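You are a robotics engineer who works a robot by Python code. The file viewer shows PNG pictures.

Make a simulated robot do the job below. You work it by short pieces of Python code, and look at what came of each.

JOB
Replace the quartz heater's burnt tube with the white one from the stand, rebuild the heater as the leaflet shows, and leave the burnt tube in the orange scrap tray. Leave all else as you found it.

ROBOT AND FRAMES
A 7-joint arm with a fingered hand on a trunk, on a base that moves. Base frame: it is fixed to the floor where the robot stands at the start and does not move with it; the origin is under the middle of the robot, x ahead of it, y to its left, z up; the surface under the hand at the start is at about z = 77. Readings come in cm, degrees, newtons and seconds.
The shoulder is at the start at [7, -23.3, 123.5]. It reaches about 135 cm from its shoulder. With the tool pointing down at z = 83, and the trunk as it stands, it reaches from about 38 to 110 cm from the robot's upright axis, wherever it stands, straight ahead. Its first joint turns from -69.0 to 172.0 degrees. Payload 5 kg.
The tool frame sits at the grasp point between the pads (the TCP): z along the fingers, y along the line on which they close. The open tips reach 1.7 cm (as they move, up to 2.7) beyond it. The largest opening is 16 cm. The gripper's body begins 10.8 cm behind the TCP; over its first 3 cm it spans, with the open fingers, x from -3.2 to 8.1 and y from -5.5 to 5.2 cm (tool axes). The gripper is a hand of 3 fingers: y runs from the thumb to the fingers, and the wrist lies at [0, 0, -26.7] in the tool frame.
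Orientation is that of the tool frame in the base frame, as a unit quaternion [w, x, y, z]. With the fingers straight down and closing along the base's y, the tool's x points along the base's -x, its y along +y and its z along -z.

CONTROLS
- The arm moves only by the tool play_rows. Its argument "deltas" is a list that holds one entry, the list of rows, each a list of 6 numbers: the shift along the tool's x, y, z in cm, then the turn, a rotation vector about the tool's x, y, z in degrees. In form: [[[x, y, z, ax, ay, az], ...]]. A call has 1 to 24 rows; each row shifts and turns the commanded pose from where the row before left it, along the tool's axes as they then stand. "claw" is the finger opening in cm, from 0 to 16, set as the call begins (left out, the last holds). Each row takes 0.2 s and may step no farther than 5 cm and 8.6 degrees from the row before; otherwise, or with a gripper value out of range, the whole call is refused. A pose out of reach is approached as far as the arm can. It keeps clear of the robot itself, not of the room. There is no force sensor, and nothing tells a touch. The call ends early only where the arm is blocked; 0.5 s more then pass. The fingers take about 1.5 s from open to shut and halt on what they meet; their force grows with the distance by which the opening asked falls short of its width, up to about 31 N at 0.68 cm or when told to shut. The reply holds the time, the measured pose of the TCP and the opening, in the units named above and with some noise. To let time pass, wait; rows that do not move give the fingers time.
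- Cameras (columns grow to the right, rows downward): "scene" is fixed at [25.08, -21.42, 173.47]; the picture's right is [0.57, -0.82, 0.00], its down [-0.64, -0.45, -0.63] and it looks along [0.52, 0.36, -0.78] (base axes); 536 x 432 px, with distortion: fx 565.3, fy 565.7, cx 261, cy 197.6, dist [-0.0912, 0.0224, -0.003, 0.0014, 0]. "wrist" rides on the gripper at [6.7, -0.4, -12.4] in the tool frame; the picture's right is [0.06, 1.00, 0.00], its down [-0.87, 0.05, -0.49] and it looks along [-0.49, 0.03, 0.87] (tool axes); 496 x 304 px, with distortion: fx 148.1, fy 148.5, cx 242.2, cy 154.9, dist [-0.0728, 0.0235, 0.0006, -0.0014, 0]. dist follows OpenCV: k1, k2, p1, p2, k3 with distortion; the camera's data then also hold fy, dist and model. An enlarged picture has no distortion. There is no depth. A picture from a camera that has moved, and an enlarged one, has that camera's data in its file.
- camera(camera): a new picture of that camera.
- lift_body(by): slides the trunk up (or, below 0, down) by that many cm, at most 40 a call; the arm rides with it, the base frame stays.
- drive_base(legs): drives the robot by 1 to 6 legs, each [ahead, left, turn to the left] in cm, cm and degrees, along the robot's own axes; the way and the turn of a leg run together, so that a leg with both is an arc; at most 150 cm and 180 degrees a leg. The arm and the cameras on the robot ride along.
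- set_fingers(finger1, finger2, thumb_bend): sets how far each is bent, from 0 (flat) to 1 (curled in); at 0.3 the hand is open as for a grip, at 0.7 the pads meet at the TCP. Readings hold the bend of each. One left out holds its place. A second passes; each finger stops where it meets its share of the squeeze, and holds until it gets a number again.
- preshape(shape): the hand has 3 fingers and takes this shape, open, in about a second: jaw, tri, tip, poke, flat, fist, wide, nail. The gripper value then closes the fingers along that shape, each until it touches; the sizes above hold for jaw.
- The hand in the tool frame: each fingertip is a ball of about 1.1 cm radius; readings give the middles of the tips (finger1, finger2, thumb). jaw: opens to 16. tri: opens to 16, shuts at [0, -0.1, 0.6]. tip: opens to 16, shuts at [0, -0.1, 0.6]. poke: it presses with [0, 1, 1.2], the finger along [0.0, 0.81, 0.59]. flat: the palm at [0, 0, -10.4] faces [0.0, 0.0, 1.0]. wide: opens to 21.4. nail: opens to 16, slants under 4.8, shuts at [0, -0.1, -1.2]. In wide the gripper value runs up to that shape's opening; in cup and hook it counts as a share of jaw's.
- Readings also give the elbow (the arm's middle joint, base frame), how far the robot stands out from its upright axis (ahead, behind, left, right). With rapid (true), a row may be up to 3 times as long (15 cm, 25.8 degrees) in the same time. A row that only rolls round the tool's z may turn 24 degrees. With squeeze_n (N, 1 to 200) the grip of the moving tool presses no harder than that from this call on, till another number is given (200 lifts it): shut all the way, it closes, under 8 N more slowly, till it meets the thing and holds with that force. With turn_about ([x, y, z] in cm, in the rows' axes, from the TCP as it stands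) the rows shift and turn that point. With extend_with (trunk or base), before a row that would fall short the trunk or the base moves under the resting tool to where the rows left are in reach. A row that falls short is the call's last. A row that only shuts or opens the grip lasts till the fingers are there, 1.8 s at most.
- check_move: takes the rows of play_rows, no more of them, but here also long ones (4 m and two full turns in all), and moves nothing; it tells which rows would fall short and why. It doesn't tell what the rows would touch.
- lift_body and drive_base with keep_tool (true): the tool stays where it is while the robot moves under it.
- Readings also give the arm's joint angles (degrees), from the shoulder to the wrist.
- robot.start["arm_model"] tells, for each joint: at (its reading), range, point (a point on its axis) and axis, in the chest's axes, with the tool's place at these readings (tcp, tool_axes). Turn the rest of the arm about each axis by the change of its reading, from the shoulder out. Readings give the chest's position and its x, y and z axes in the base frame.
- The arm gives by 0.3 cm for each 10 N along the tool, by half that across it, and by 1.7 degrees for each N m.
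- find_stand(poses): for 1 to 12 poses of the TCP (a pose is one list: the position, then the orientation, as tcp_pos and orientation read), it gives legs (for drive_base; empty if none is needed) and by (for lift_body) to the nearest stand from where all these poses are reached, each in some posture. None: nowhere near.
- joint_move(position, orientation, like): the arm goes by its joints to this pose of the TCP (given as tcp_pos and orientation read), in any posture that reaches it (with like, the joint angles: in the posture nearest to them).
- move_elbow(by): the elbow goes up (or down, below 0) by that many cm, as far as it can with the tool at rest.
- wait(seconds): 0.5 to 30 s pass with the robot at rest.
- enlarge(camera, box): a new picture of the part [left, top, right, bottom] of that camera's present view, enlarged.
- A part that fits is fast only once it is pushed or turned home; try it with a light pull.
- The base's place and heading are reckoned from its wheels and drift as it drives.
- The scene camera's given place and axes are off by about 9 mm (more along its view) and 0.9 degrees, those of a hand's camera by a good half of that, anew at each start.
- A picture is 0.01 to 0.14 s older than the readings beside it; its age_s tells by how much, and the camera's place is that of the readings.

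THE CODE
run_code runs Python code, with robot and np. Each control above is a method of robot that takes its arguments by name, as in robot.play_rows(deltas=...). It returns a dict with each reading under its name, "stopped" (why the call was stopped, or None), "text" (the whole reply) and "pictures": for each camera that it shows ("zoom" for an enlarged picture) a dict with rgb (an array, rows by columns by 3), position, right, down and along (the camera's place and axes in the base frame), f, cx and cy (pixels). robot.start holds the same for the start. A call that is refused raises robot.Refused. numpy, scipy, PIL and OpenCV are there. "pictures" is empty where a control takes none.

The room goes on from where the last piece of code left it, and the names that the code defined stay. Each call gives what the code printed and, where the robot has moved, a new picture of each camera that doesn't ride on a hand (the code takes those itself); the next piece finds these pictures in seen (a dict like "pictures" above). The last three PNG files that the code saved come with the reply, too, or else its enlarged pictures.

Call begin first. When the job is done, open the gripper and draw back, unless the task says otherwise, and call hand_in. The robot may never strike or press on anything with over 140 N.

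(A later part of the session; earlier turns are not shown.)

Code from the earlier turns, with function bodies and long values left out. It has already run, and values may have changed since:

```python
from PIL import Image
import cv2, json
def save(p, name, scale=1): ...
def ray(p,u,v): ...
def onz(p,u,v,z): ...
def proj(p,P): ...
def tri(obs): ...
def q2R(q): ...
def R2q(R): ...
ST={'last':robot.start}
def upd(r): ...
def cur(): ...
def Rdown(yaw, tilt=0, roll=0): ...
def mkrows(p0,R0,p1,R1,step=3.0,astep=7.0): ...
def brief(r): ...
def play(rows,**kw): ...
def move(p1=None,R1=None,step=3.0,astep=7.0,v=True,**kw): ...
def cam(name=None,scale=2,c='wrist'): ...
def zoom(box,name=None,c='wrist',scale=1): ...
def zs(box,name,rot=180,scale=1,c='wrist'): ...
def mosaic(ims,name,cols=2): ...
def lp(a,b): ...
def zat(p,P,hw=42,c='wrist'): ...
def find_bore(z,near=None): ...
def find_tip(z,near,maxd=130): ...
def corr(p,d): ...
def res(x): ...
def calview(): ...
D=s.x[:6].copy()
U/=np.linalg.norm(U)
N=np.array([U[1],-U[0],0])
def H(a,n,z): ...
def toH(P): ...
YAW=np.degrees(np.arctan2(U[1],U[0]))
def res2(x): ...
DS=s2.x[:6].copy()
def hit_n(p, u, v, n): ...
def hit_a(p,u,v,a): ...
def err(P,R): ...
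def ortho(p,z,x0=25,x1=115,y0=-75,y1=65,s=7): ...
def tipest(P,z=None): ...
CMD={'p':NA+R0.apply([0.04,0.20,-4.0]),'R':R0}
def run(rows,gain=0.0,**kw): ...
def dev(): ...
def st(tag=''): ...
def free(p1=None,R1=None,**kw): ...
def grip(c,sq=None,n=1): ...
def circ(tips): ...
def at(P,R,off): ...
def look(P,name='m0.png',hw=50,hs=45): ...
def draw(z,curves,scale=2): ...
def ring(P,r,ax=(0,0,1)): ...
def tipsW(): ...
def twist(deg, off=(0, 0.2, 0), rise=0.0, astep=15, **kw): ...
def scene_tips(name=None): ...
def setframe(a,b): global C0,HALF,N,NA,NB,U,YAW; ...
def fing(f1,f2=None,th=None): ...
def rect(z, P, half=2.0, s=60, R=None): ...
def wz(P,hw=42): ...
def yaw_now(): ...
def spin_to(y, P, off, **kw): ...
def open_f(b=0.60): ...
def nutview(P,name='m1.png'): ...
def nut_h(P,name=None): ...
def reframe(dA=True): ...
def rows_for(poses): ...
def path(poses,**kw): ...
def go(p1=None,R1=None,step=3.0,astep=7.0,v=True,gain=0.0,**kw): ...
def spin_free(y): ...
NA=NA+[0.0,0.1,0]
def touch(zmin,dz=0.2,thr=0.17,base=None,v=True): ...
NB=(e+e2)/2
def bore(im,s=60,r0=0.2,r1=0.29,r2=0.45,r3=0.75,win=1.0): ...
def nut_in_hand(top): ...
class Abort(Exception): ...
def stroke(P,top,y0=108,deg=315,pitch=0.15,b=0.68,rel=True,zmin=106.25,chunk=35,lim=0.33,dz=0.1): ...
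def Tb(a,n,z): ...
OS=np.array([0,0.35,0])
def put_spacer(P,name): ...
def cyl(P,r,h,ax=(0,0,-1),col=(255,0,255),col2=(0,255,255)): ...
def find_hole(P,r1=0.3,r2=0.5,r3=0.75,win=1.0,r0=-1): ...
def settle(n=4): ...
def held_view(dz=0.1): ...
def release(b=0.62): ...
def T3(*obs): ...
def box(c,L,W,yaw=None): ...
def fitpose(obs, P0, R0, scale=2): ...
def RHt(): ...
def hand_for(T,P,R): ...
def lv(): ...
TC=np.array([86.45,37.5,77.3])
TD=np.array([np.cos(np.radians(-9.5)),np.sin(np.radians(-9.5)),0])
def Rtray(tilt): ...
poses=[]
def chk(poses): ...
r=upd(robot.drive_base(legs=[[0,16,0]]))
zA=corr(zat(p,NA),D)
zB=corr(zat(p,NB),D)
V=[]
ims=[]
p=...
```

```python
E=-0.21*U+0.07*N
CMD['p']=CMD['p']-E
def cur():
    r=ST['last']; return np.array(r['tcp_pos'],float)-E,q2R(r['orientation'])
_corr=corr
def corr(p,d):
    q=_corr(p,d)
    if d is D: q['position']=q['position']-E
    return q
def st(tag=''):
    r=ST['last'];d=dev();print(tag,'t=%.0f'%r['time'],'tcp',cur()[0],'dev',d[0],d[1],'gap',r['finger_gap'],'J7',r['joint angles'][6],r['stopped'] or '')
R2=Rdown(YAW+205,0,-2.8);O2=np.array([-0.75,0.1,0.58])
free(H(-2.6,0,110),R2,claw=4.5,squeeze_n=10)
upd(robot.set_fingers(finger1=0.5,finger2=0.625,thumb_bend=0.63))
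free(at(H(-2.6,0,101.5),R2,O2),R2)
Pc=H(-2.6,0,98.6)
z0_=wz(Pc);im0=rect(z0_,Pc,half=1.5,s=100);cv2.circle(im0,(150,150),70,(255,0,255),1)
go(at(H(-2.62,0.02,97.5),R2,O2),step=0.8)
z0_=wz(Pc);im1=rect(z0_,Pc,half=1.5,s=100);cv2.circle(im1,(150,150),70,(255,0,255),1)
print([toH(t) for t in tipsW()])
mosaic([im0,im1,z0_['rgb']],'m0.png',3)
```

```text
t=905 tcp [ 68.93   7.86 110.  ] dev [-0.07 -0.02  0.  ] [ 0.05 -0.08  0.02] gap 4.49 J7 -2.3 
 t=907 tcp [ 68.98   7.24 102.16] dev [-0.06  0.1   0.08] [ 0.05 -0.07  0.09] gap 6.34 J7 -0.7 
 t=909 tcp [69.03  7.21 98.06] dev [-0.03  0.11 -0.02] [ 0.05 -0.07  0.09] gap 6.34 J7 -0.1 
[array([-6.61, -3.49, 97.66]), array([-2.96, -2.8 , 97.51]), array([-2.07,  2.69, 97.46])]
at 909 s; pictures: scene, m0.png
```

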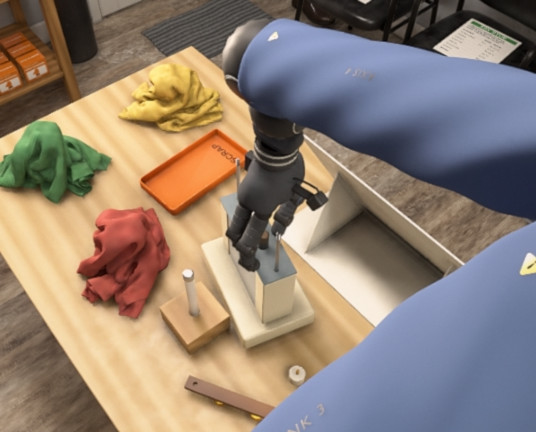

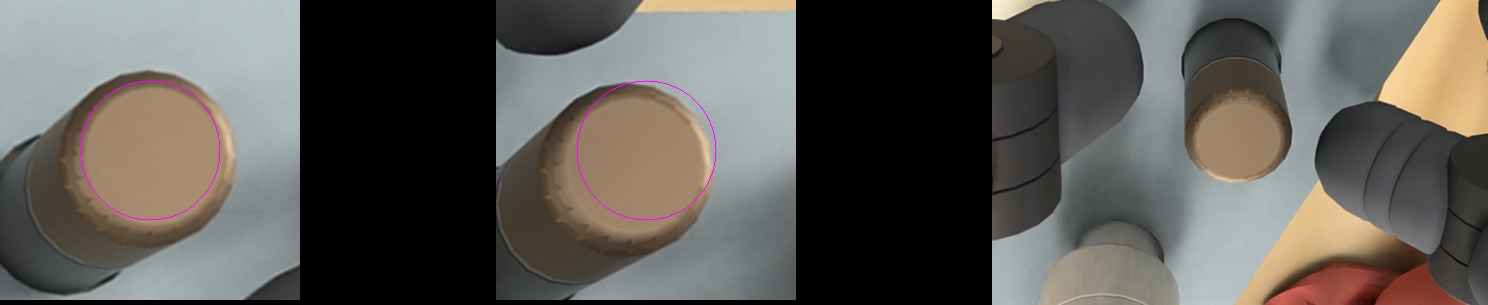

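```python
go(at(H(-2.72,0.08,97.5),R2,O2),step=0.8)
r=upd(robot.set_fingers(finger2=0.66,thumb_bend=0.665));print(r['fingertips'])
r=upd(robot.set_fingers(finger2=0.688,thumb_bend=0.685));settle()
print([toH(t) for t in tipsW()])
z1_,s1_=look(Pc,None,hw=42,hs=40)
for k in range(3):
    go(CMD['p']+[0,0,0.3],step=0.15)
    if dev()[0][2]<-0.3: break
else:
    go(CMD['p']+[0,0,2.1],step=0.3)
print(ST['last']['fingertips'])
upd(robot.wait(seconds=4));print(ST['last']['fingertips'])
z2_,s2_=look(Pc+[0,0,3],None,hw=42,hs=40)
mosaic([q['rgb'] for q in (z1_,s1_,z2_,s2_)],'m0.png')
```

```text
t=909 tcp [69.12  7.12 98.11] dev [0.07 0.14 0.03] [ 0.12 -0.16  0.09] gap 6.34 J7 -0.2 
[[1.48, 4.93, 0.63], [-1.5, 1.88, 0.62], [0.07, -2.03, 0.47]]
settled [[1.48, 4.93, 0.63], [-1.51, 1.58, 0.7], [-0.04, -1.52, 0.44]] [0.5, 0.67, 0.67] [0.05 0.07 0.03]
[array([-6.71, -3.34, 97.71]), array([-2.58, -1.59, 97.48]), array([-2.59,  1.85, 97.6 ])]
 t=913 tcp [69.08  6.91 98.52] dev [ 0.02 -0.07  0.14] [-0.11 -0.06  0.1 ] gap 5.33 J7 -0.3 
 t=914 tcp [68.88  6.91 98.72] dev [-0.18 -0.07  0.04] [-0.11 -0.06  0.1 ] gap 5.33 J7 -0.3 
 t=914 tcp [69.17  7.11 98.98] dev [0.1  0.13 0.  ] [-0.11 -0.06  0.1 ] gap 5.33 J7 -0.4 
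 t=916 tcp [ 69.12   7.07 101.16] dev [0.05 0.09 0.08] [ 0.12 -0.16  0.09] gap 5.32 J7 -0.8 
[[1.48, 4.93, 0.63], [-1.51, 1.58, 0.7], [-0.04, -1.68, 0.42]]
[[1.48, 4.93, 0.63], [-1.51, 1.58, 0.7], [-0.04, -1.68, 0.42]]
at 920 s; pictures: scene, m0.png
```

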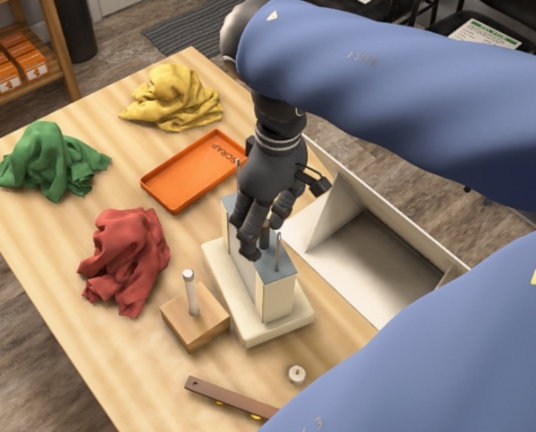

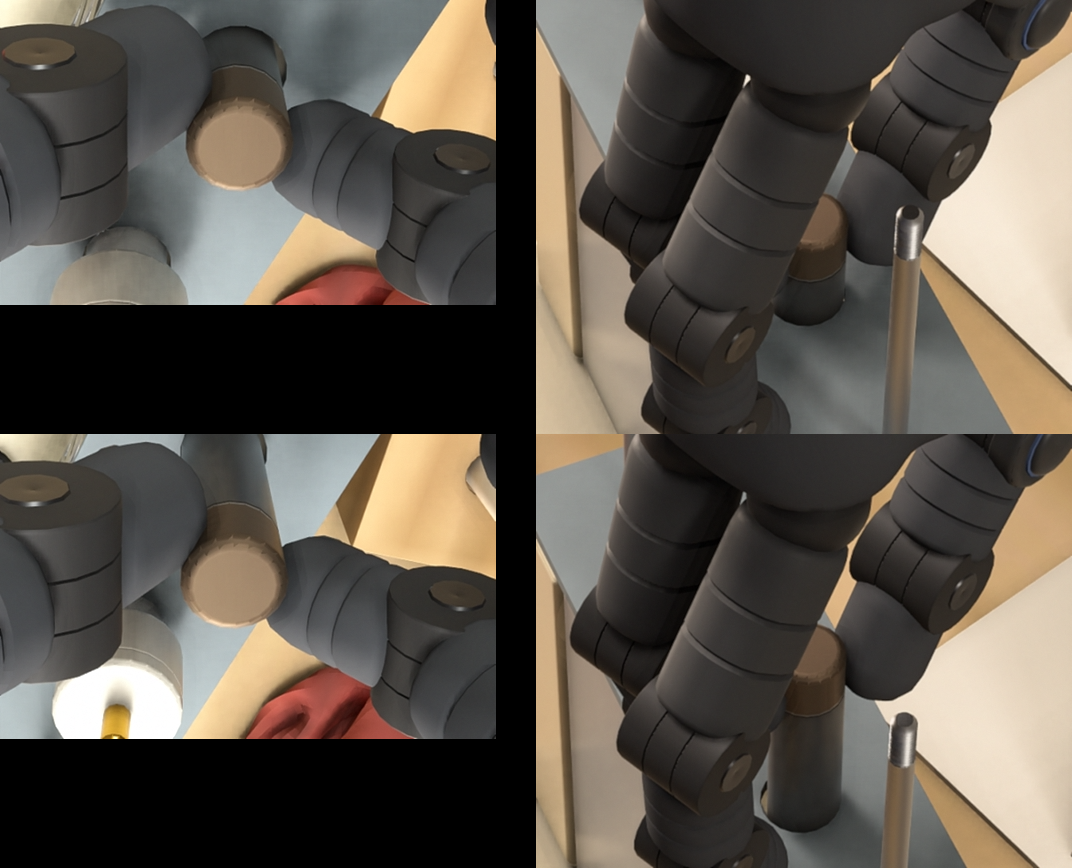

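```python
go(CMD['p']-0.05*N+[0,0,7.5],step=0.5)
ims=[]
def sv(P,hs=45):
    sc=corr(cam(c='scene'),DS);return corr(zat(sc,P,hs,'scene'),DS)
for k in range(4):
    go(CMD['p']+[0,0,0.9],step=0.15);ims.append(sv(H(-2.6,0,97.5))['rgb'])
print(ST['last']['fingertips'])
mosaic(ims,'m0.png')
```

```text
t=924 tcp [ 68.97   7.12 108.58] dev [-0.05  0.11 -0.  ] [ 0.13 -0.16  0.17] gap 5.32 J7 -2.5 
 t=925 tcp [ 69.02   6.95 109.56] dev [-0.   -0.06  0.08] [ 0.13 -0.16  0.17] gap 5.32 J7 -2.9 
 t=927 tcp [ 68.93   7.11 110.41] dev [-0.1   0.1   0.03] [-0.03  0.01  0.09] gap 5.32 J7 -3.2 
 t=928 tcp [ 69.07   7.12 111.31] dev [0.04 0.11 0.03] [-0.03  0.01  0.09] gap 5.32 J7 -3.6 
 t=930 tcp [ 69.13   6.93 112.23] dev [ 0.1  -0.07  0.04] [-0.03  0.01  0.09] gap 5.28 J7 -4.0 
[[1.48, 4.93, 0.63], [-1.51, 1.58, 0.7], [-0.04, -1.68, 0.42]]
at 930 s; pictures: scene, m0.png
```

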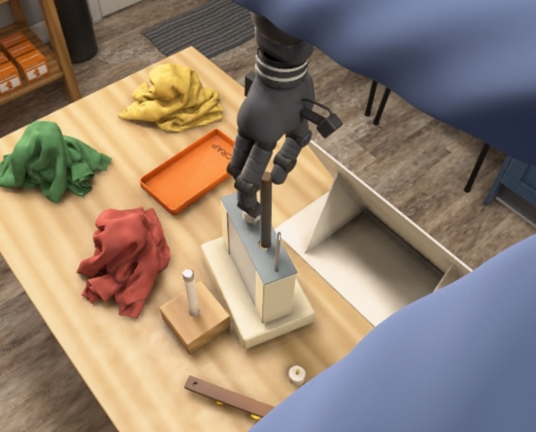

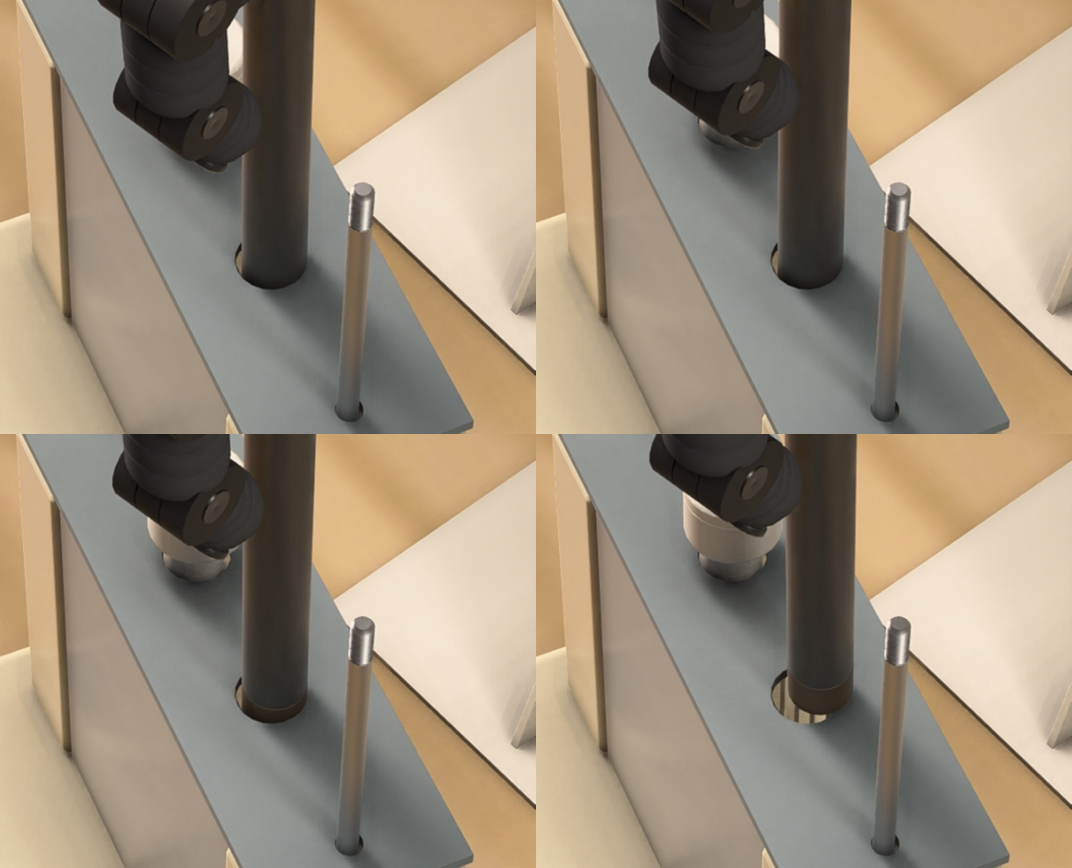

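```python
go(CMD['p']+[0,0,12.3],step=1.2)
print(chk([([80,30,123],Rtray(0)),([87,37.4,118],Rtray(0)),([87,37.4,100],Rtray(0))]))
free([80,30,123],Rtray(0),step=1.5,astep=4)
free([86,37.4,116],Rtray(0),step=1.5)
free([86,37.4,100],Rtray(0),step=1.5)
print(ST['last']['fingertips'],ST['last']['joint angles'])
def pinch(): return CMD['p']+CMD['R'].apply([-0.77,-0.05,0.56])
OP=np.array([-0.77,-0.05,0.56])
free(at([84,38,97],Rtray(28),OP),Rtray(28),step=0.8,astep=3)
p=corr(cam('w0.png'),D);print(ST['last']['elbow'])
```

```text
t=933 tcp [ 69.04   7.   124.57] dev [ 0.01 -0.01  0.08] [-0.04 -0.15  0.17] gap 5.28 J7 -10.3 
every row is in reach
fingertips at the last pose, as now bent (base frame): [[84.1, 41.6, 99.4], [87.9, 39.2, 99.3], [87.4, 35.7, 99.6]]
 t=937 tcp [ 79.91  30.07 123.02] dev [-0.07  0.06  0.01] [ 0.08 -0.26  0.14] gap 5.31 J7 57.5 
 t=939 tcp [ 86.03  37.59 116.07] dev [0.03 0.16 0.06] [-0.02 -0.22  0.12] gap 5.31 J7 55.1 
 t=942 tcp [85.88 37.44 99.98] dev [-0.1   0.03 -0.02] [-0.1  -0.21  0.1 ] gap 5.31 J7 62.4 
[[1.48, 4.93, 0.63], [-1.51, 1.58, 0.7], [-0.04, -1.68, 0.42]] [117.9, -9.5, -125.7, 67.9, -61.8, 39.7, 62.4]
 t=944 tcp [83.11 38.   97.13] dev [ 0.03  0.11 -0.02] [ 0.03  0.18 -0.09] gap 5.31 J7 82.5 
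[54.4, 5.53, 150.8]
at 944 s; pictures: scene, w0.png
```

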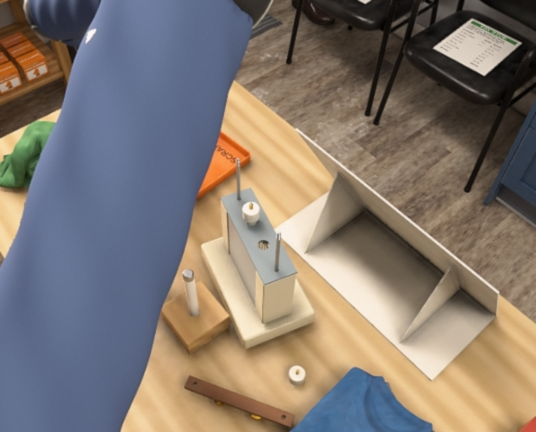

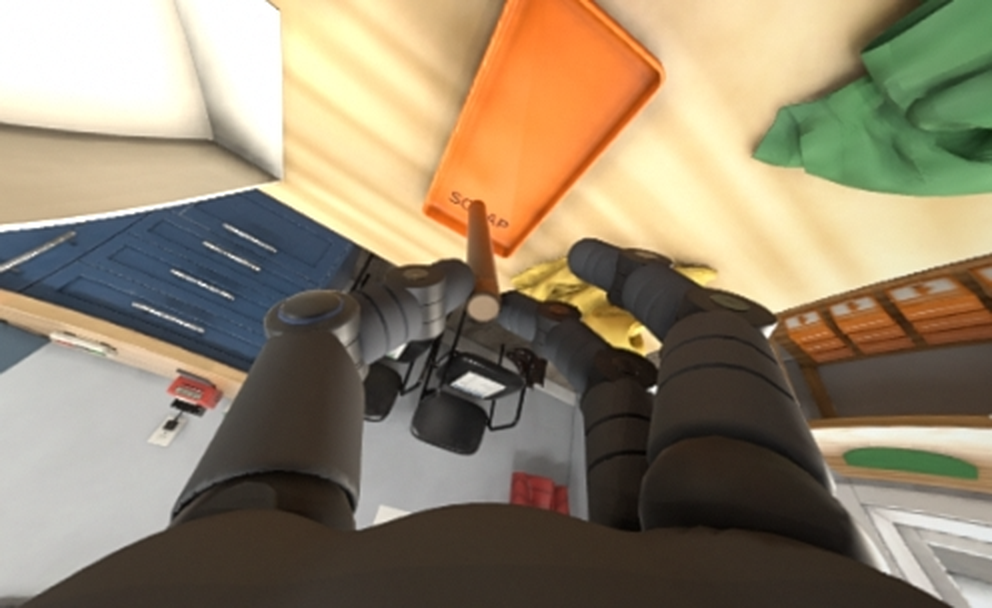

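```python
def tube_bottom(p,u,v,L=16.05):
    o,d=ray(p,u,v);c=cur()[0]+cur()[1].apply(OP);b=(c-o)@d;h2=((c-o)@(c-o)-b*b);t=b+np.sqrt(max(L*L-h2,0));return o+t*d,c
B,c=tube_bottom(p,477.5/2,205/2);ax=(B-c)/16.05;print(B,c,ax,np.degrees(np.arccos(-ax[2])),cur()[1].inv().apply(ax))
AXT=cur()[1].inv().apply(ax)
Bt=TC*[1,1,0]+8.6*TD
Rt=Rtray(35)
def hand_for_bottom(Bw,R): return Bw-R.apply(OP+16.05*AXT)
free(hand_for_bottom(Bt+[0,0,79.5],Rt),Rt,step=0.8,astep=3)
z1=wz(Bt+[0,0,78],60)
go(hand_for_bottom(Bt+[0,0,77.75],Rt),Rt,step=0.25)
z2=wz(Bt+[0,0,78],60)
B0=Bt+[0,0,77.75];v0=-Rt.apply(AXT);al0=np.degrees(np.arccos(v0[2]));hd=v0*[1,1,0];hd/=np.linalg.norm(hd);print(al0,hd)
def arc(al,tl):
    a=np.radians(al);P=Bt+[0,0,77.3+0.8*np.sin(a)]+16.1*(np.sin(a)*hd+np.cos(a)*np.array([0,0,1.]));R=Rtray(tl);return at(P,R,OP),R
path([arc(al,35-(al-al0)*0.5) for al in np.linspace(al0,al0+14,12)[1:]]);st();print(ST['last']['fingertips'])
z3=wz(Bt+[0,0,78],60);p=corr(cam('w0.png'),D)
mosaic([draw(q,[(Bt+[0,0,77.8],(0,0,255))],1) for q in (z1,z2,z3)],'m0.png')
```

```text
[90.23 35.86 82.34] [84.04 38.13 96.97] [ 0.39 -0.14 -0.91] 24.259904287601177 [ 0.09 -0.04  0.99]
 t=946 tcp [86.01 38.41 93.22] dev [-0.03 -0.08 -0.03] [0.14 0.07 0.02] gap 5.31 J7 80.0 
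 t=948 tcp [86.04 38.43 91.53] dev [-0.   -0.08  0.02] [0.14 0.07 0.02] gap 5.31 J7 80.1 
31.34981711490571 [-0.95  0.31  0.  ]
 t=950 tcp [83.2  39.32 89.34] dev [ 0.1  -0.14 -0.01] [-0.05 -0.08 -0.21] gap 5.28 J7 79.0 
[[1.48, 4.93, 0.63], [-1.49, 1.79, 0.73], [-0.04, -1.68, 0.42]]
at 950 s; pictures: scene, w0.png, m0.png
```

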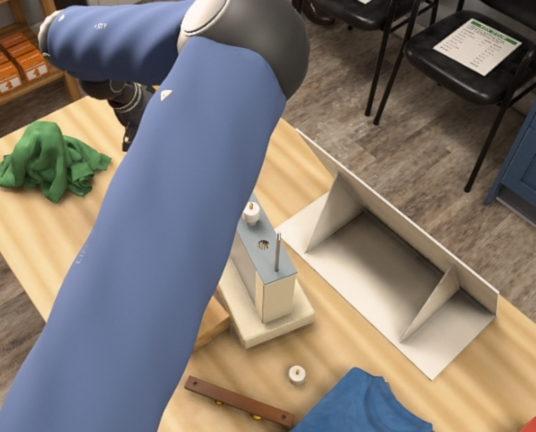

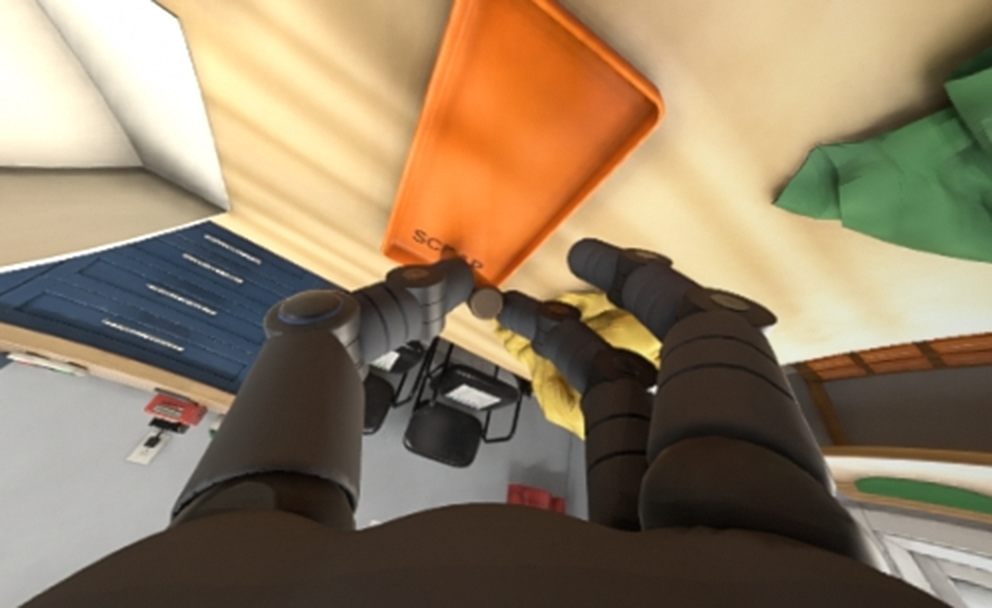

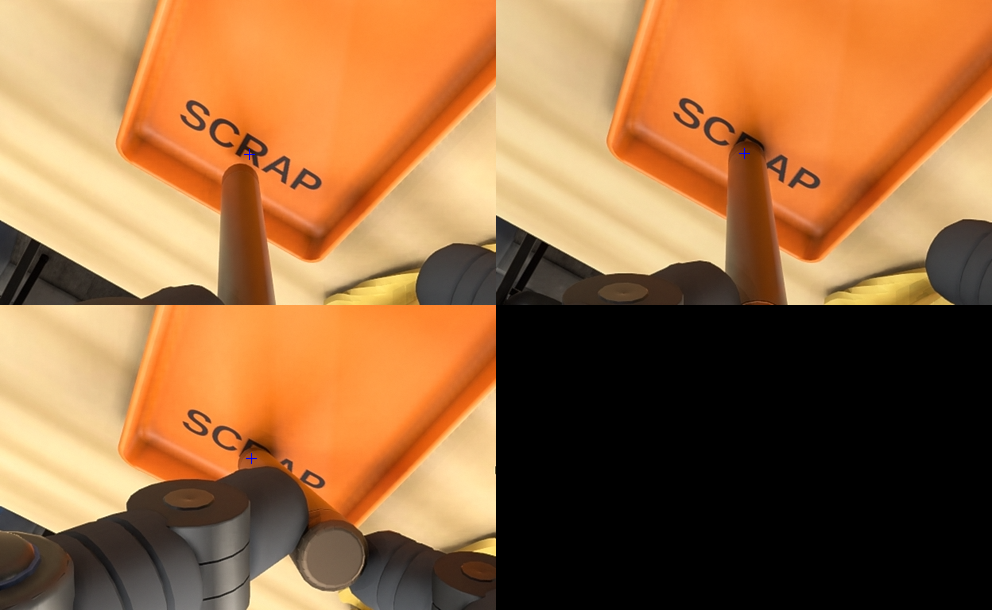

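```python
r=upd(robot.set_fingers(finger1=0.64));settle()
PL=np.array([-1.46,3.35,0.28]);PL/=np.linalg.norm(PL)
def arc(al,tl):
    a=np.radians(al);R=Rtray(tl);l=R.apply(PL)
    lh=l*[1,1,0];n=np.linalg.norm(lh);lh/=n;f=np.cross([0,0,1],lh);f=f if f@TD<0 else -f
    s=-np.cos(a)*l[2]/n
    v=np.sqrt(np.sin(a)**2-s*s)*f+s*lh+np.cos(a)*np.array([0,0,1.])
    return at(Bt+[0,0,77.3+0.8*np.sin(a)]+16.1*v,R,OP),R
print(arc(45.35,28)[0],CMD['p'],arc(85,0)[0])
go(*arc(46,27.5),step=0.3)
path([arc(al,27.5-(al-46)*0.85) for al in np.linspace(46,62,15)[1:]]);st();print(ST['last']['fingertips'])
z1=wz(pinch(),110)
path([arc(al,27.5-(al-46)*0.85) for al in np.linspace(62,77,15)[1:]]);st();print(ST['last']['fingertips'],pinch())
z2=wz(pinch(),110);p=corr(cam('w0.png'),D)
mosaic([z1['rgb'],z2['rgb']],'m0.png');print(ST['last']['elbow'])
```

```text
settled [[1.57, 3.87, 0.72], [-1.54, 1.54, 0.59], [-0.04, -1.61, 0.4]] [0.56, 0.68, 0.67] [ 0.09 -0.13  0.  ]
[82.91 38.8  89.34] [83.1  39.46 89.35] [78.28 38.04 80.06]
 t=954 tcp [82.83 38.86 89.26] dev [0.05 0.05 0.04] [-0.47 -0.09 -0.08] gap 4.17 J7 79.0 
 t=957 tcp [80.16 38.67 86.  ] dev [0.05 0.04 0.06] [-0.25 -0.14  0.01] gap 4.17 J7 73.6 
[[1.57, 3.87, 0.72], [-1.54, 1.54, 0.59], [-0.04, -1.61, 0.4]]
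 t=960 tcp [78.69 38.26 82.2 ] dev [ 0.04  0.06 -0.05] [-0.05 -0.08  0.02] gap 4.16 J7 67.3 
[[1.57, 3.87, 0.72], [-1.54, 1.54, 0.59], [-0.04, -1.61, 0.4]] [79.42 38.36 81.7 ]
[61.89, 0.88, 133.57]
at 960 s; pictures: scene, w0.png, m0.png
```

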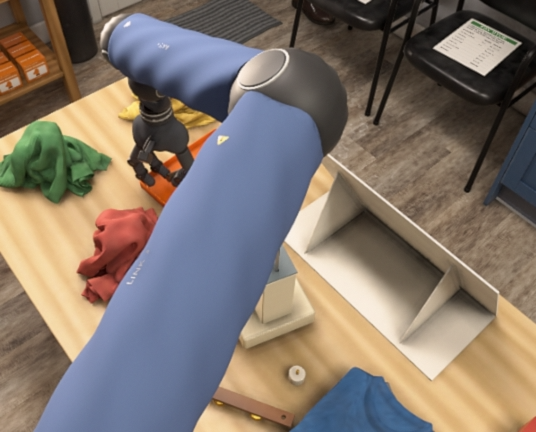

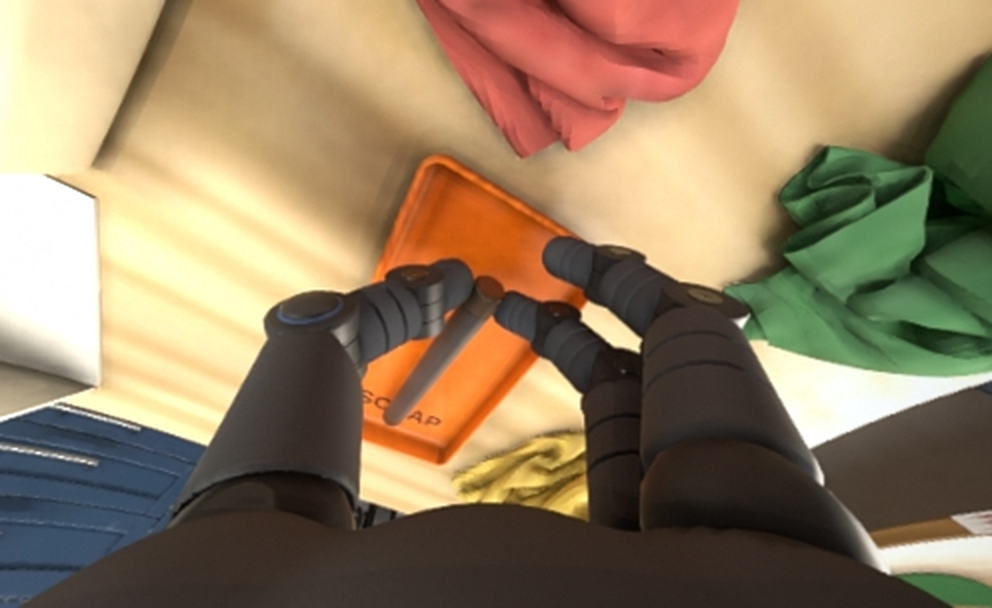

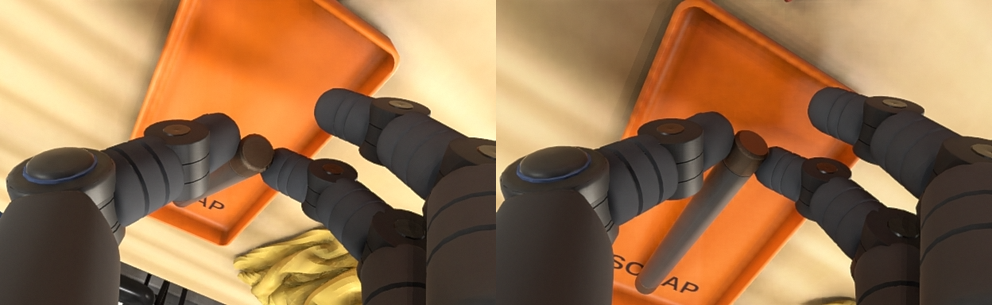

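```python
TL_=np.cross([0,0,1],TD)
def toT(P): d=np.array(P)-TC;return np.array([d@TD,d@TL_,P[2]])
r=upd(robot.set_fingers(finger1=0.66));settle()
print([toT(t) for t in tipsW()])
z2=wz(pinch(),110)
rim=np.array([TC*[1,1,0]+a*11.25*TD+b*5.85*TL_+[0,0,79.3] for a,b in ((1,1),(1,-1),(-1,-1),(-1,1),(1,1))])
Image.fromarray(draw(z2,[(rim,(0,0,255))],2)).save('m0.png')
```

```text
settled [[1.52, 2.71, 0.73], [-1.49, 1.72, 0.85], [-0.01, -1.63, 0.52]] [0.62, 0.67, 0.68] [ 0.03  0.06 -0.1 ]
[array([-10.33,   1.23,  81.37]), array([-7.18,  1.66, 81.31]), array([-7.06, -2.  , 81.65])]
at 962 s; pictures: scene, m0.png
```

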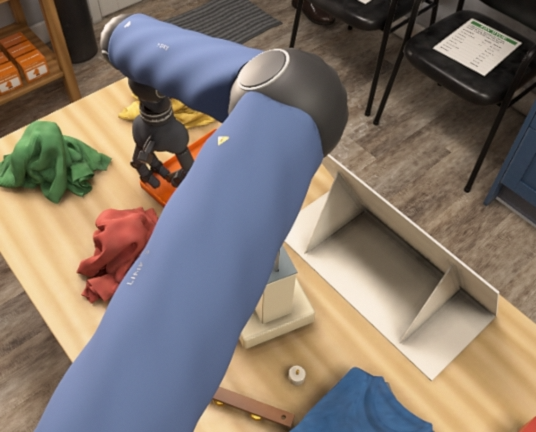

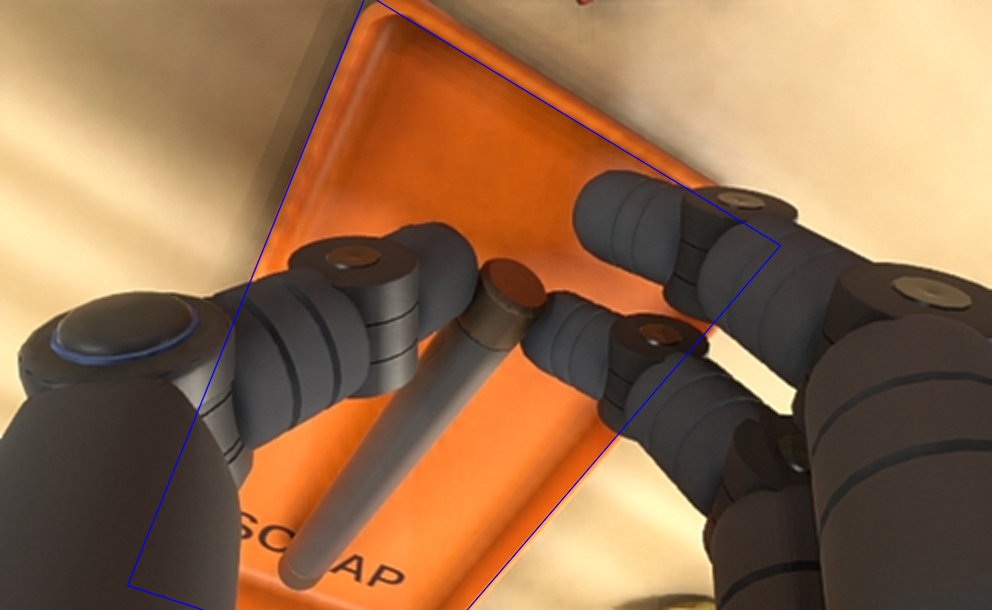

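```python
Bt0=Bt.copy();ps=[]
for f in np.linspace(0,1,16)[1:]:
    Bt=Bt0+0.7*f*TD;ps.append(arc(77+5*f,1.15-23*f))
print(chk([ps[-1]]))
path(ps);st();print([toT(t) for t in tipsW()]);z1=wz(pinch(),110)
for al in (83.5,84.8,86):
    go(*arc(al,-22),step=0.15);print([toT(t) for t in tipsW()])
    if np.abs(dev()[0]).max()>0.22: break
z2=wz(pinch(),110)
mosaic([draw(z1,[(rim,(0,0,255))],1),draw(z2,[(rim,(0,0,255))],1)],'m0.png')
```

```text
every row is in reach
fingertips at the last pose, as now bent (base frame): [[76.9, 39.4, 81.4], [79.8, 39.4, 80.2], [79.4, 35.7, 80.4]]
 t=966 tcp [79.36 37.35 81.22] dev [ 0.08 -0.14  0.1 ] [-0.28  0.22 -0.2 ] gap 2.97 J7 48.8 
[array([-9.52,  0.43, 81.51]), array([-6.73,  0.87, 80.2 ]), array([-6.55, -2.7 , 80.56])]
 t=968 tcp [79.18 37.38 80.68] dev [-0.04 -0.09 -0.02] [-0.25  0.12 -0.22] gap 2.97 J7 48.9 
[array([-9.71,  0.43, 80.97]), array([-6.91,  0.87, 79.66]), array([-6.73, -2.7 , 80.02])]
 t=968 tcp [79.19 37.47 80.46] dev [0.01 0.02 0.12] [-0.25  0.12 -0.22] gap 2.97 J7 48.9 
[array([-9.71,  0.52, 80.75]), array([-6.92,  0.96, 79.44]), array([-6.74, -2.61, 79.8 ])]
 t=969 tcp [79.12 37.27 79.83] dev [-0.04 -0.16 -0.17] [-0.25  0.12 -0.22] gap 2.97 J7 48.9 
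[array([-9.75,  0.31, 80.12]), array([-6.95,  0.75, 78.81]), array([-6.77, -2.82, 79.17])]
at 969 s; pictures: scene, m0.png
```

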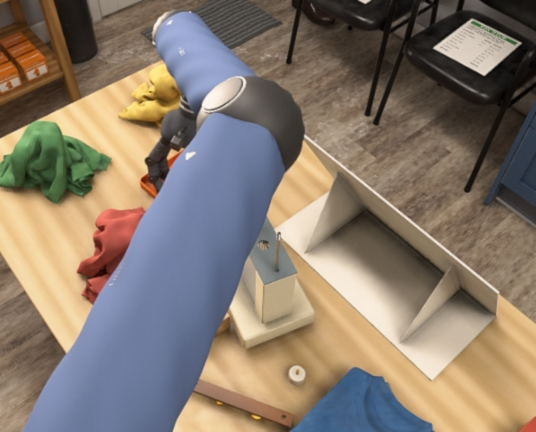

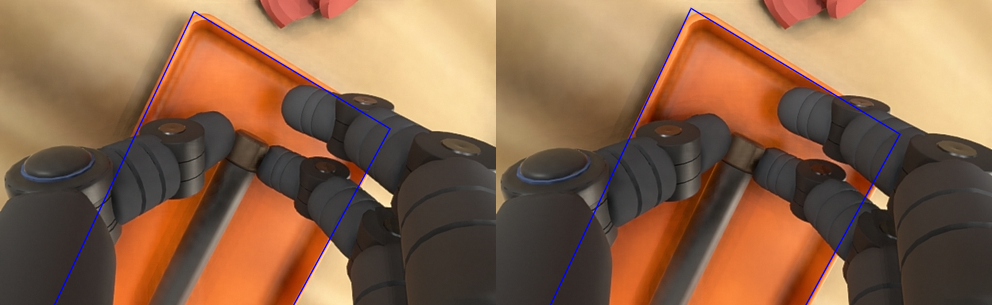

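```python
r=upd(robot.set_fingers(finger2=0.635,thumb_bend=0.665));print(r['fingertips'])
upd(robot.wait(seconds=1))
z1=wz(pinch(),110)
go(CMD['p']+[0,0,5],step=0.7)
free([82,38,98],Rtray(0),step=2)
p=corr(cam(),D);z2=corr(zat(p,TC,90),D)
free([78,30,114],Rtray(0))
free(H(-2.6,0,114),Rdown(YAW+180))
z3=sv(TC,70)
mosaic([z1['rgb'],draw(z2,[(rim,(0,0,255))],1),z3['rgb']],'m0.png')
```

```text
[[1.45, 1.91, 0.63], [-1.51, 2.43, 0.73], [-0.05, -2.04, 0.52]]
 t=973 tcp [79.23 37.25 85.11] dev [ 0.07 -0.18  0.1 ] [-0.25  0.12 -0.22] gap 2.66 J7 50.8 
 t=976 tcp [81.92 38.08 97.93] dev [-0.07  0.06 -0.06] [-0.    0.3  -0.19] gap 2.66 J7 62.7 
 t=978 tcp [ 77.94  29.88 113.96] dev [-0.05 -0.11 -0.03] [ 0.13 -0.02 -0.16] gap 2.66 J7 63.7 
 t=980 tcp [ 68.95   7.93 114.03] dev [-0.05  0.04  0.03] [ 0.1   0.02 -0.13] gap 2.63 J7 23.8
at 980 s; pictures: scene, m0.png
```

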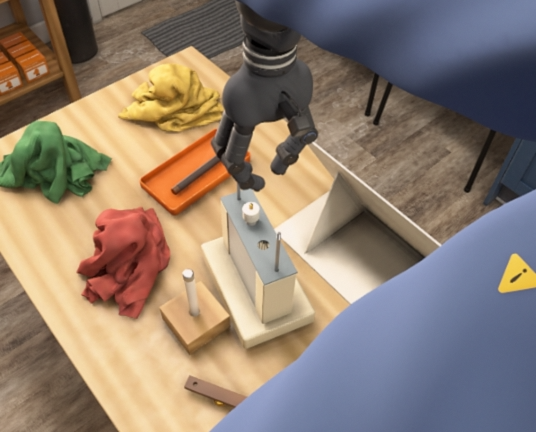

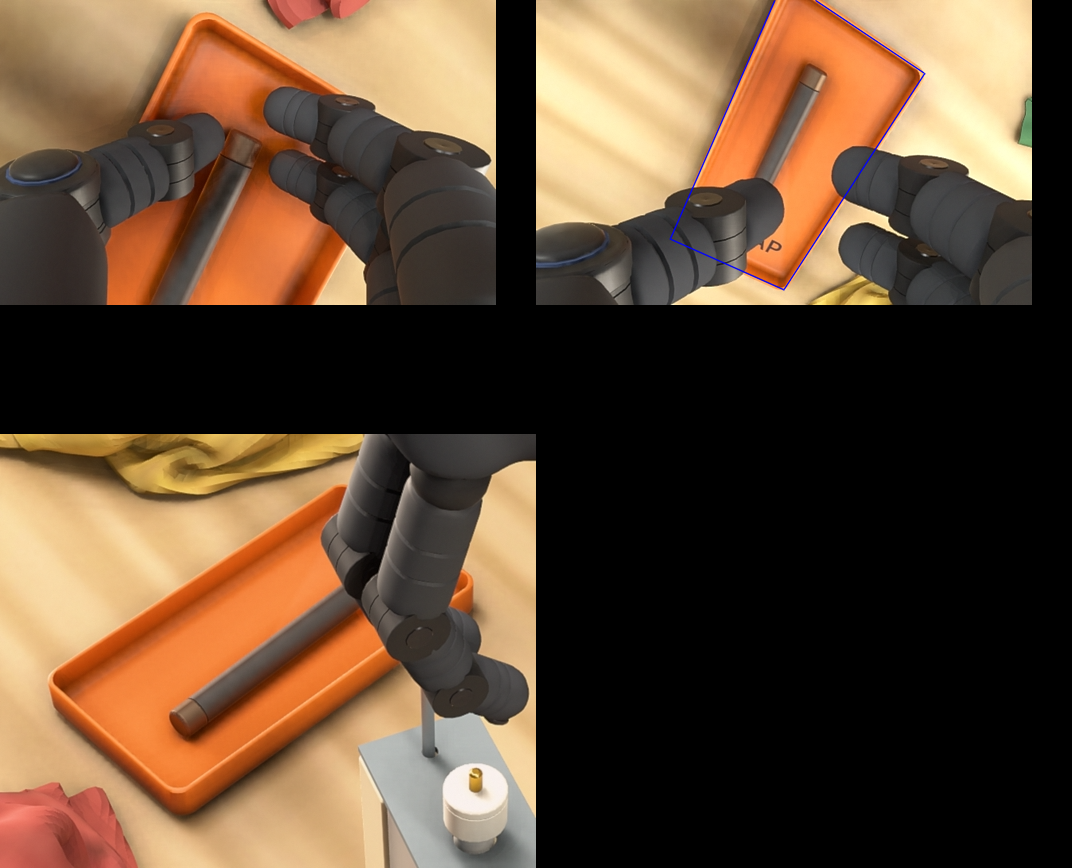

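```python
R1=Rdown(YAW+180)
pc=corr(cam(),D);CAMT=cur()[1].inv().apply(pc['position']-cur()[0]);print(CAMT)
free(at(H(-2.6,0,121),R1,CAMT),R1,claw=8)
z1=wz(H(-2.6,0,90),30);print(toH(z1['position']))
cs=[(ring(H(-2.6,0,95.3),0.98),(255,0,255)),(ring(H(-2.6,0,83.5),0.98),(0,255,255))]
def bright(z,g=0.55):
    q=dict(z);q['rgb']=(255*(z['rgb']/255.)**g).astype('uint8');return q
im1=draw(bright(z1),cs,2)
R3=Rdown(YAW+270)
free(H(-2.6,5,111),R3)
free(H(-1,7,105),R3)
z2=wz(H(0,0,87),42);im2=draw(bright(z2,0.7),cs+[(ring(H(2.6,0,83.5),0.98),(0,255,255))],2)
mosaic([im1,im2],'m0.png',1)
```

```text
[  6.01  -0.37 -12.61]
 t=981 tcp [ 71.84  13.22 108.41] dev [0.01 0.01 0.02] [-0.23  0.17 -0.32] gap 8.03 J7 26.4 
[ -2.69   0.1  121.19]
 t=984 tcp [ 73.15   5.3  111.1 ] dev [-0.11  0.02  0.08] [0.22 0.06 0.39] gap 8.04 J7 -71.3 
 t=986 tcp [ 75.89   5.54 105.03] dev [ 0.06 -0.05  0.03] [ 0.04 -0.11  0.2 ] gap 8.04 J7 -72.4
at 986 s; pictures: scene, m0.png
```

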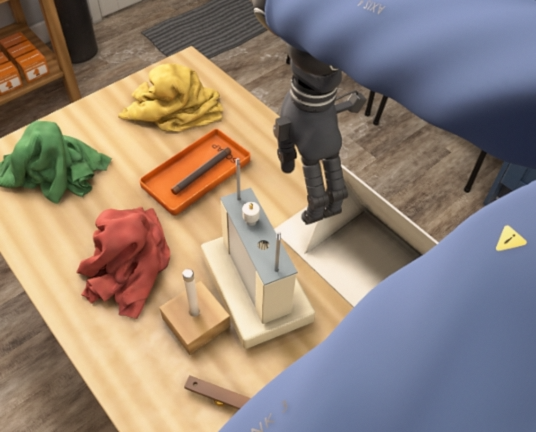

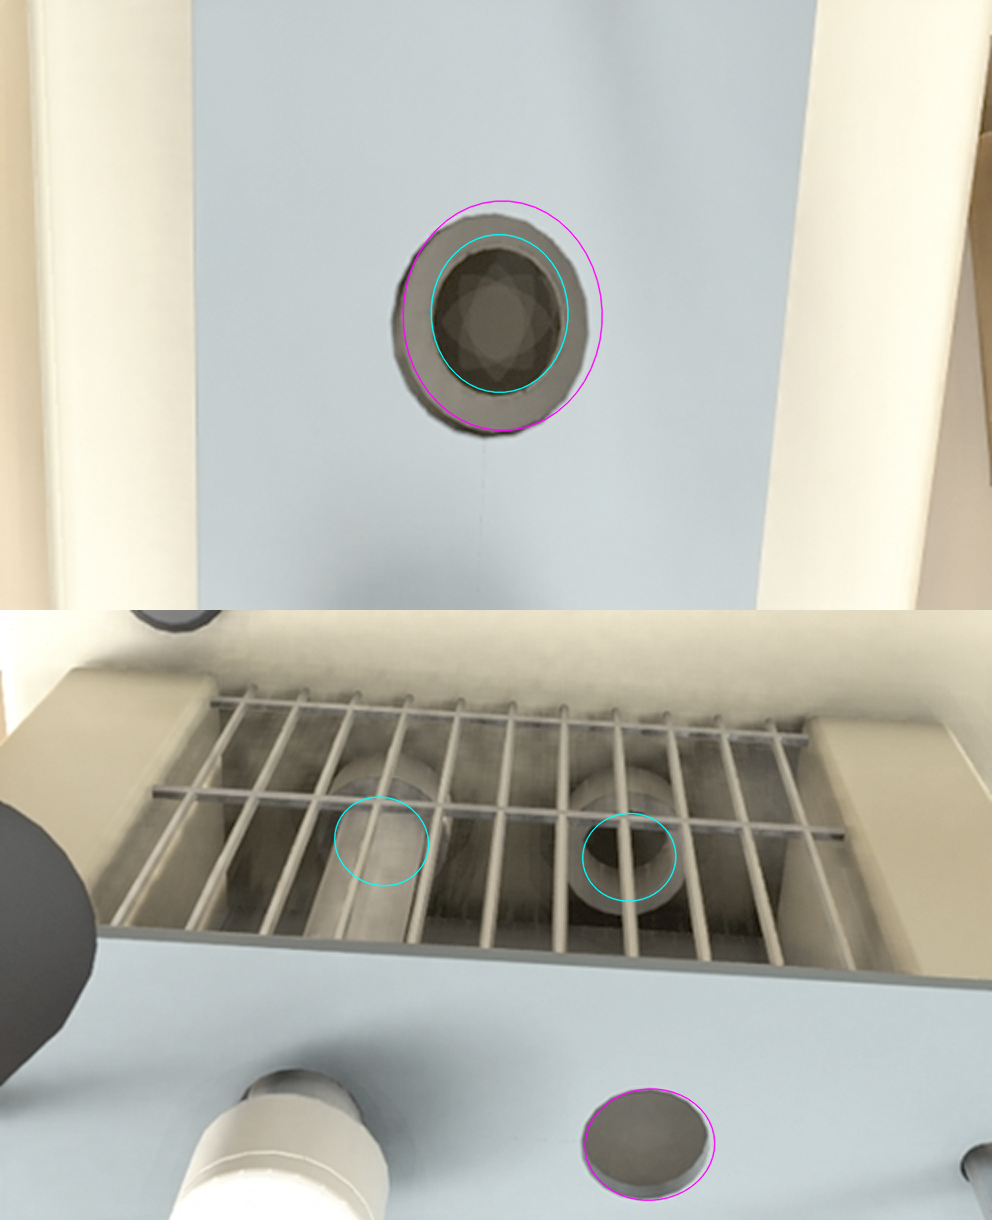

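```python
free(H(-1,5,112),R3)
R1=Rdown(YAW+180)
free(H(-1,0,112),R1)
PT=np.array([58.1,14.5,94.35])
free([PT[0],PT[1],110],R1,claw=4.2)
free(at(PT+[0,0,4],R1,OS),R1)
z1=wz(PT-[0,0,3],42);s1=sv(PT-[0,0,6],45)
cs=cyl(PT,0.7,13.3)
mosaic([draw(z1,cs,2),draw(s1,cs,2)],'m0.png',1)
```

```text
t=987 tcp [ 74.14   6.7  112.04] dev [0.03 0.05 0.03] [ 0.17 -0.26  0.17] gap 8.04 J7 -72.5 
 t=990 tcp [ 69.95   9.26 112.08] dev [0.09 0.01 0.07] [ 0.06 -0.06 -0.17] gap 8.04 J7 22.6 
 t=992 tcp [ 58.22  14.43 110.01] dev [ 0.1  -0.06  0.01] [-0.12 -0.15 -0.23] gap 4.1 J7 40.4 
 t=994 tcp [58.49 14.33 98.29] dev [ 0.07  0.01 -0.05] [ 0.06  0.03 -0.2 ] gap 4.21 J7 42.2
at 994 s; pictures: scene, m0.png
```

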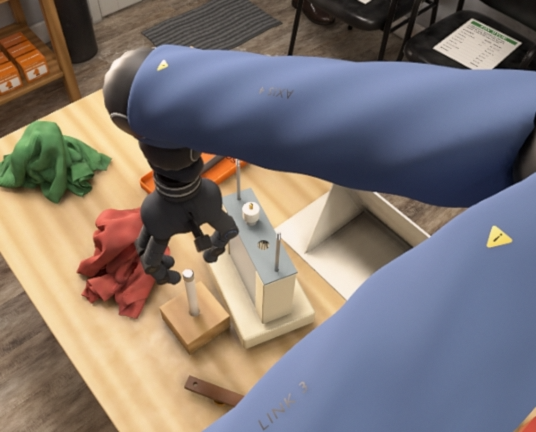

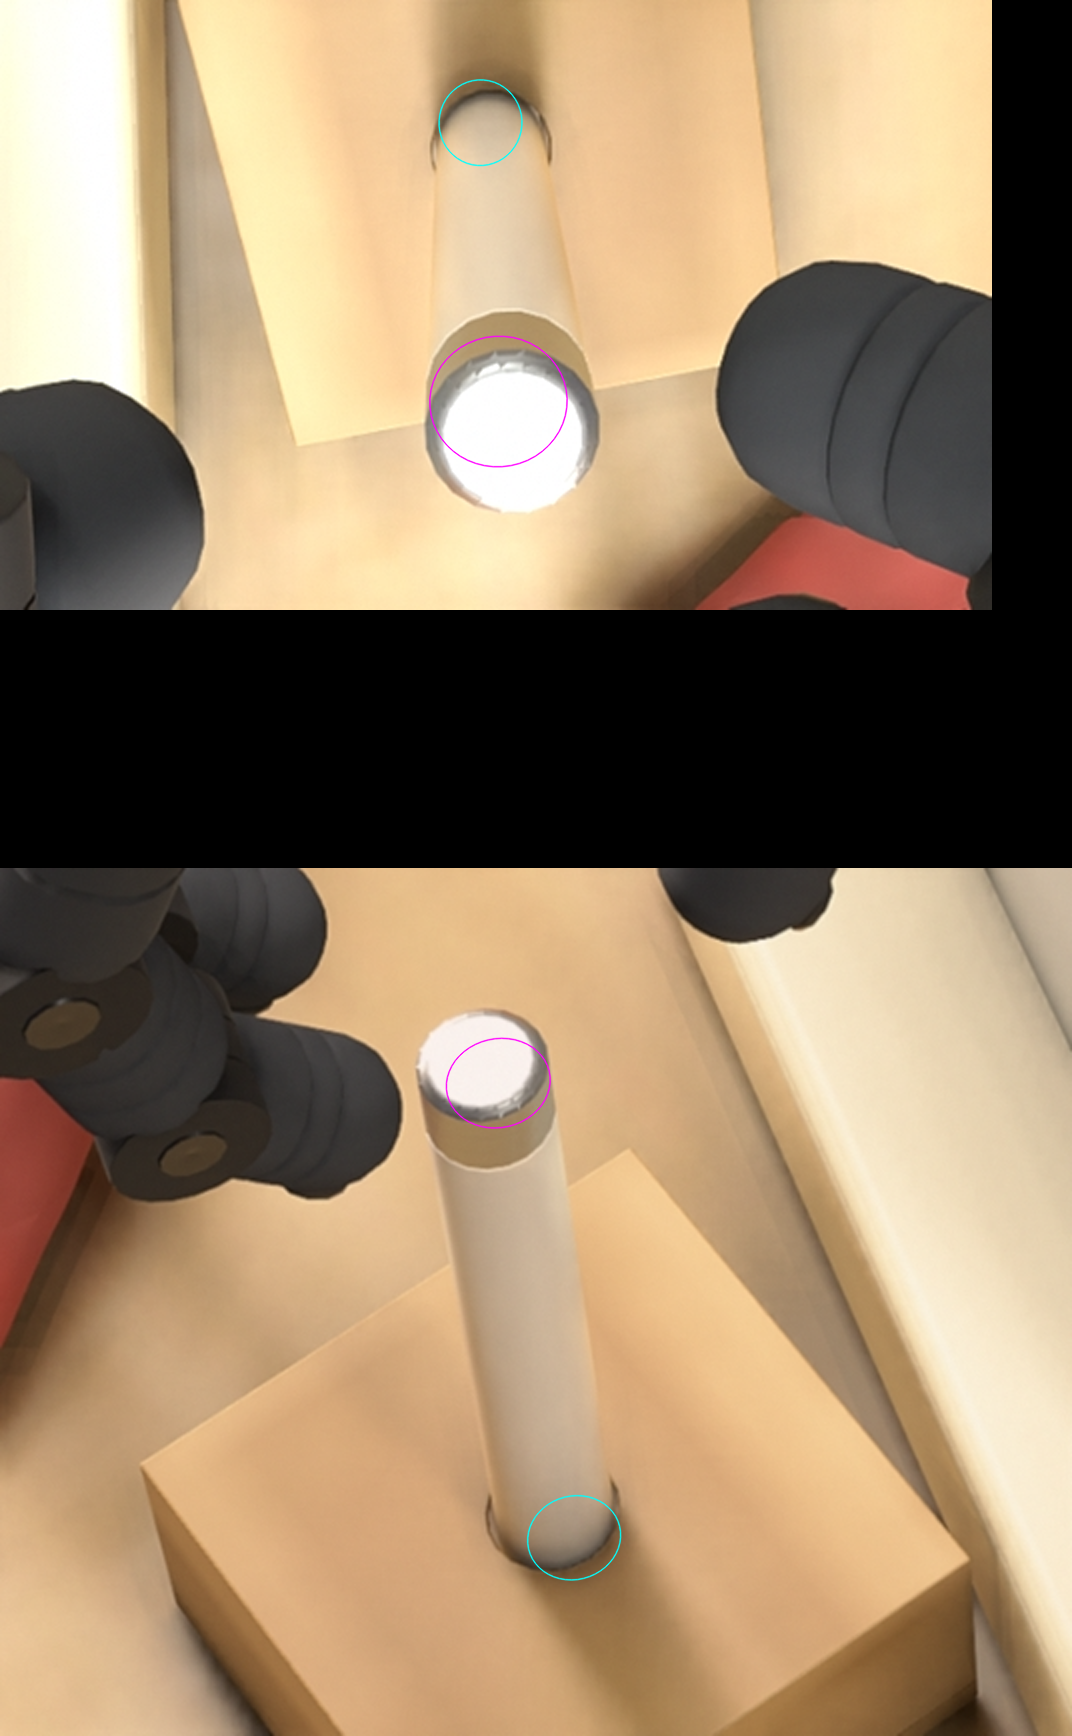

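```python
print(T3((z1,513,440),(s1,482,190)),T3((z1,491,150),(s1,553,642)))
def face_center(z,P,r=0.66):
    # centre of a bright, flat top face near P, on the plane z=P[2]
    im=rect(z,P,half=2,s=60);g=im.astype('float32').min(2);n=int(0.9*60)
    t=np.arange(-n,n+1)/60;Rr=np.hypot(*np.meshgrid(t,t));k1=((Rr>r-0.15)&(Rr<r)).astype('float32');k2=((Rr>r+0.04)&(Rr<r+0.14)).astype('float32')
    sc=cv2.filter2D(g,-1,k1/k1.sum()-k2/k2.sum());sub=sc[70:170,70:170];i,j=np.unravel_index(sub.argmax(),sub.shape)
    d=np.array([j-50,i-50])/60;cv2.circle(im,(j+70,i+70),int(r*60),(255,0,255),1)
    return np.array(P)+d[0]*U+d[1]*N,im
PT=np.array([58.1,14.75,94.8]);obs=[];ims=[]
Q,im=face_center(z1,PT);obs.append((z1,*proj(z1,Q)));ims.append(im)
Q,im=face_center(s1,PT);obs.append((s1,*proj(s1,Q)));ims.append(im)
for yw in (120,150):
    free(PT+[0,0,6],Rdown(YAW+yw-30),v=False);z=wz(PT);Q,im=face_center(z,PT);obs.append((z,*proj(z,Q)));ims.append(im)
PT,e=tri(obs);print(PT,e);mosaic(ims,'m0.png',4)
```

```text
(array([58.09, 14.75, 94.77]), [0.03, 0.03]) (array([58.11, 14.89, 81.47]), [0.01, 0.01])
[58.23 14.87 94.26] [0.08, 0.05, 0.15, 0.16]
at 999 s; pictures: scene, m0.png
```

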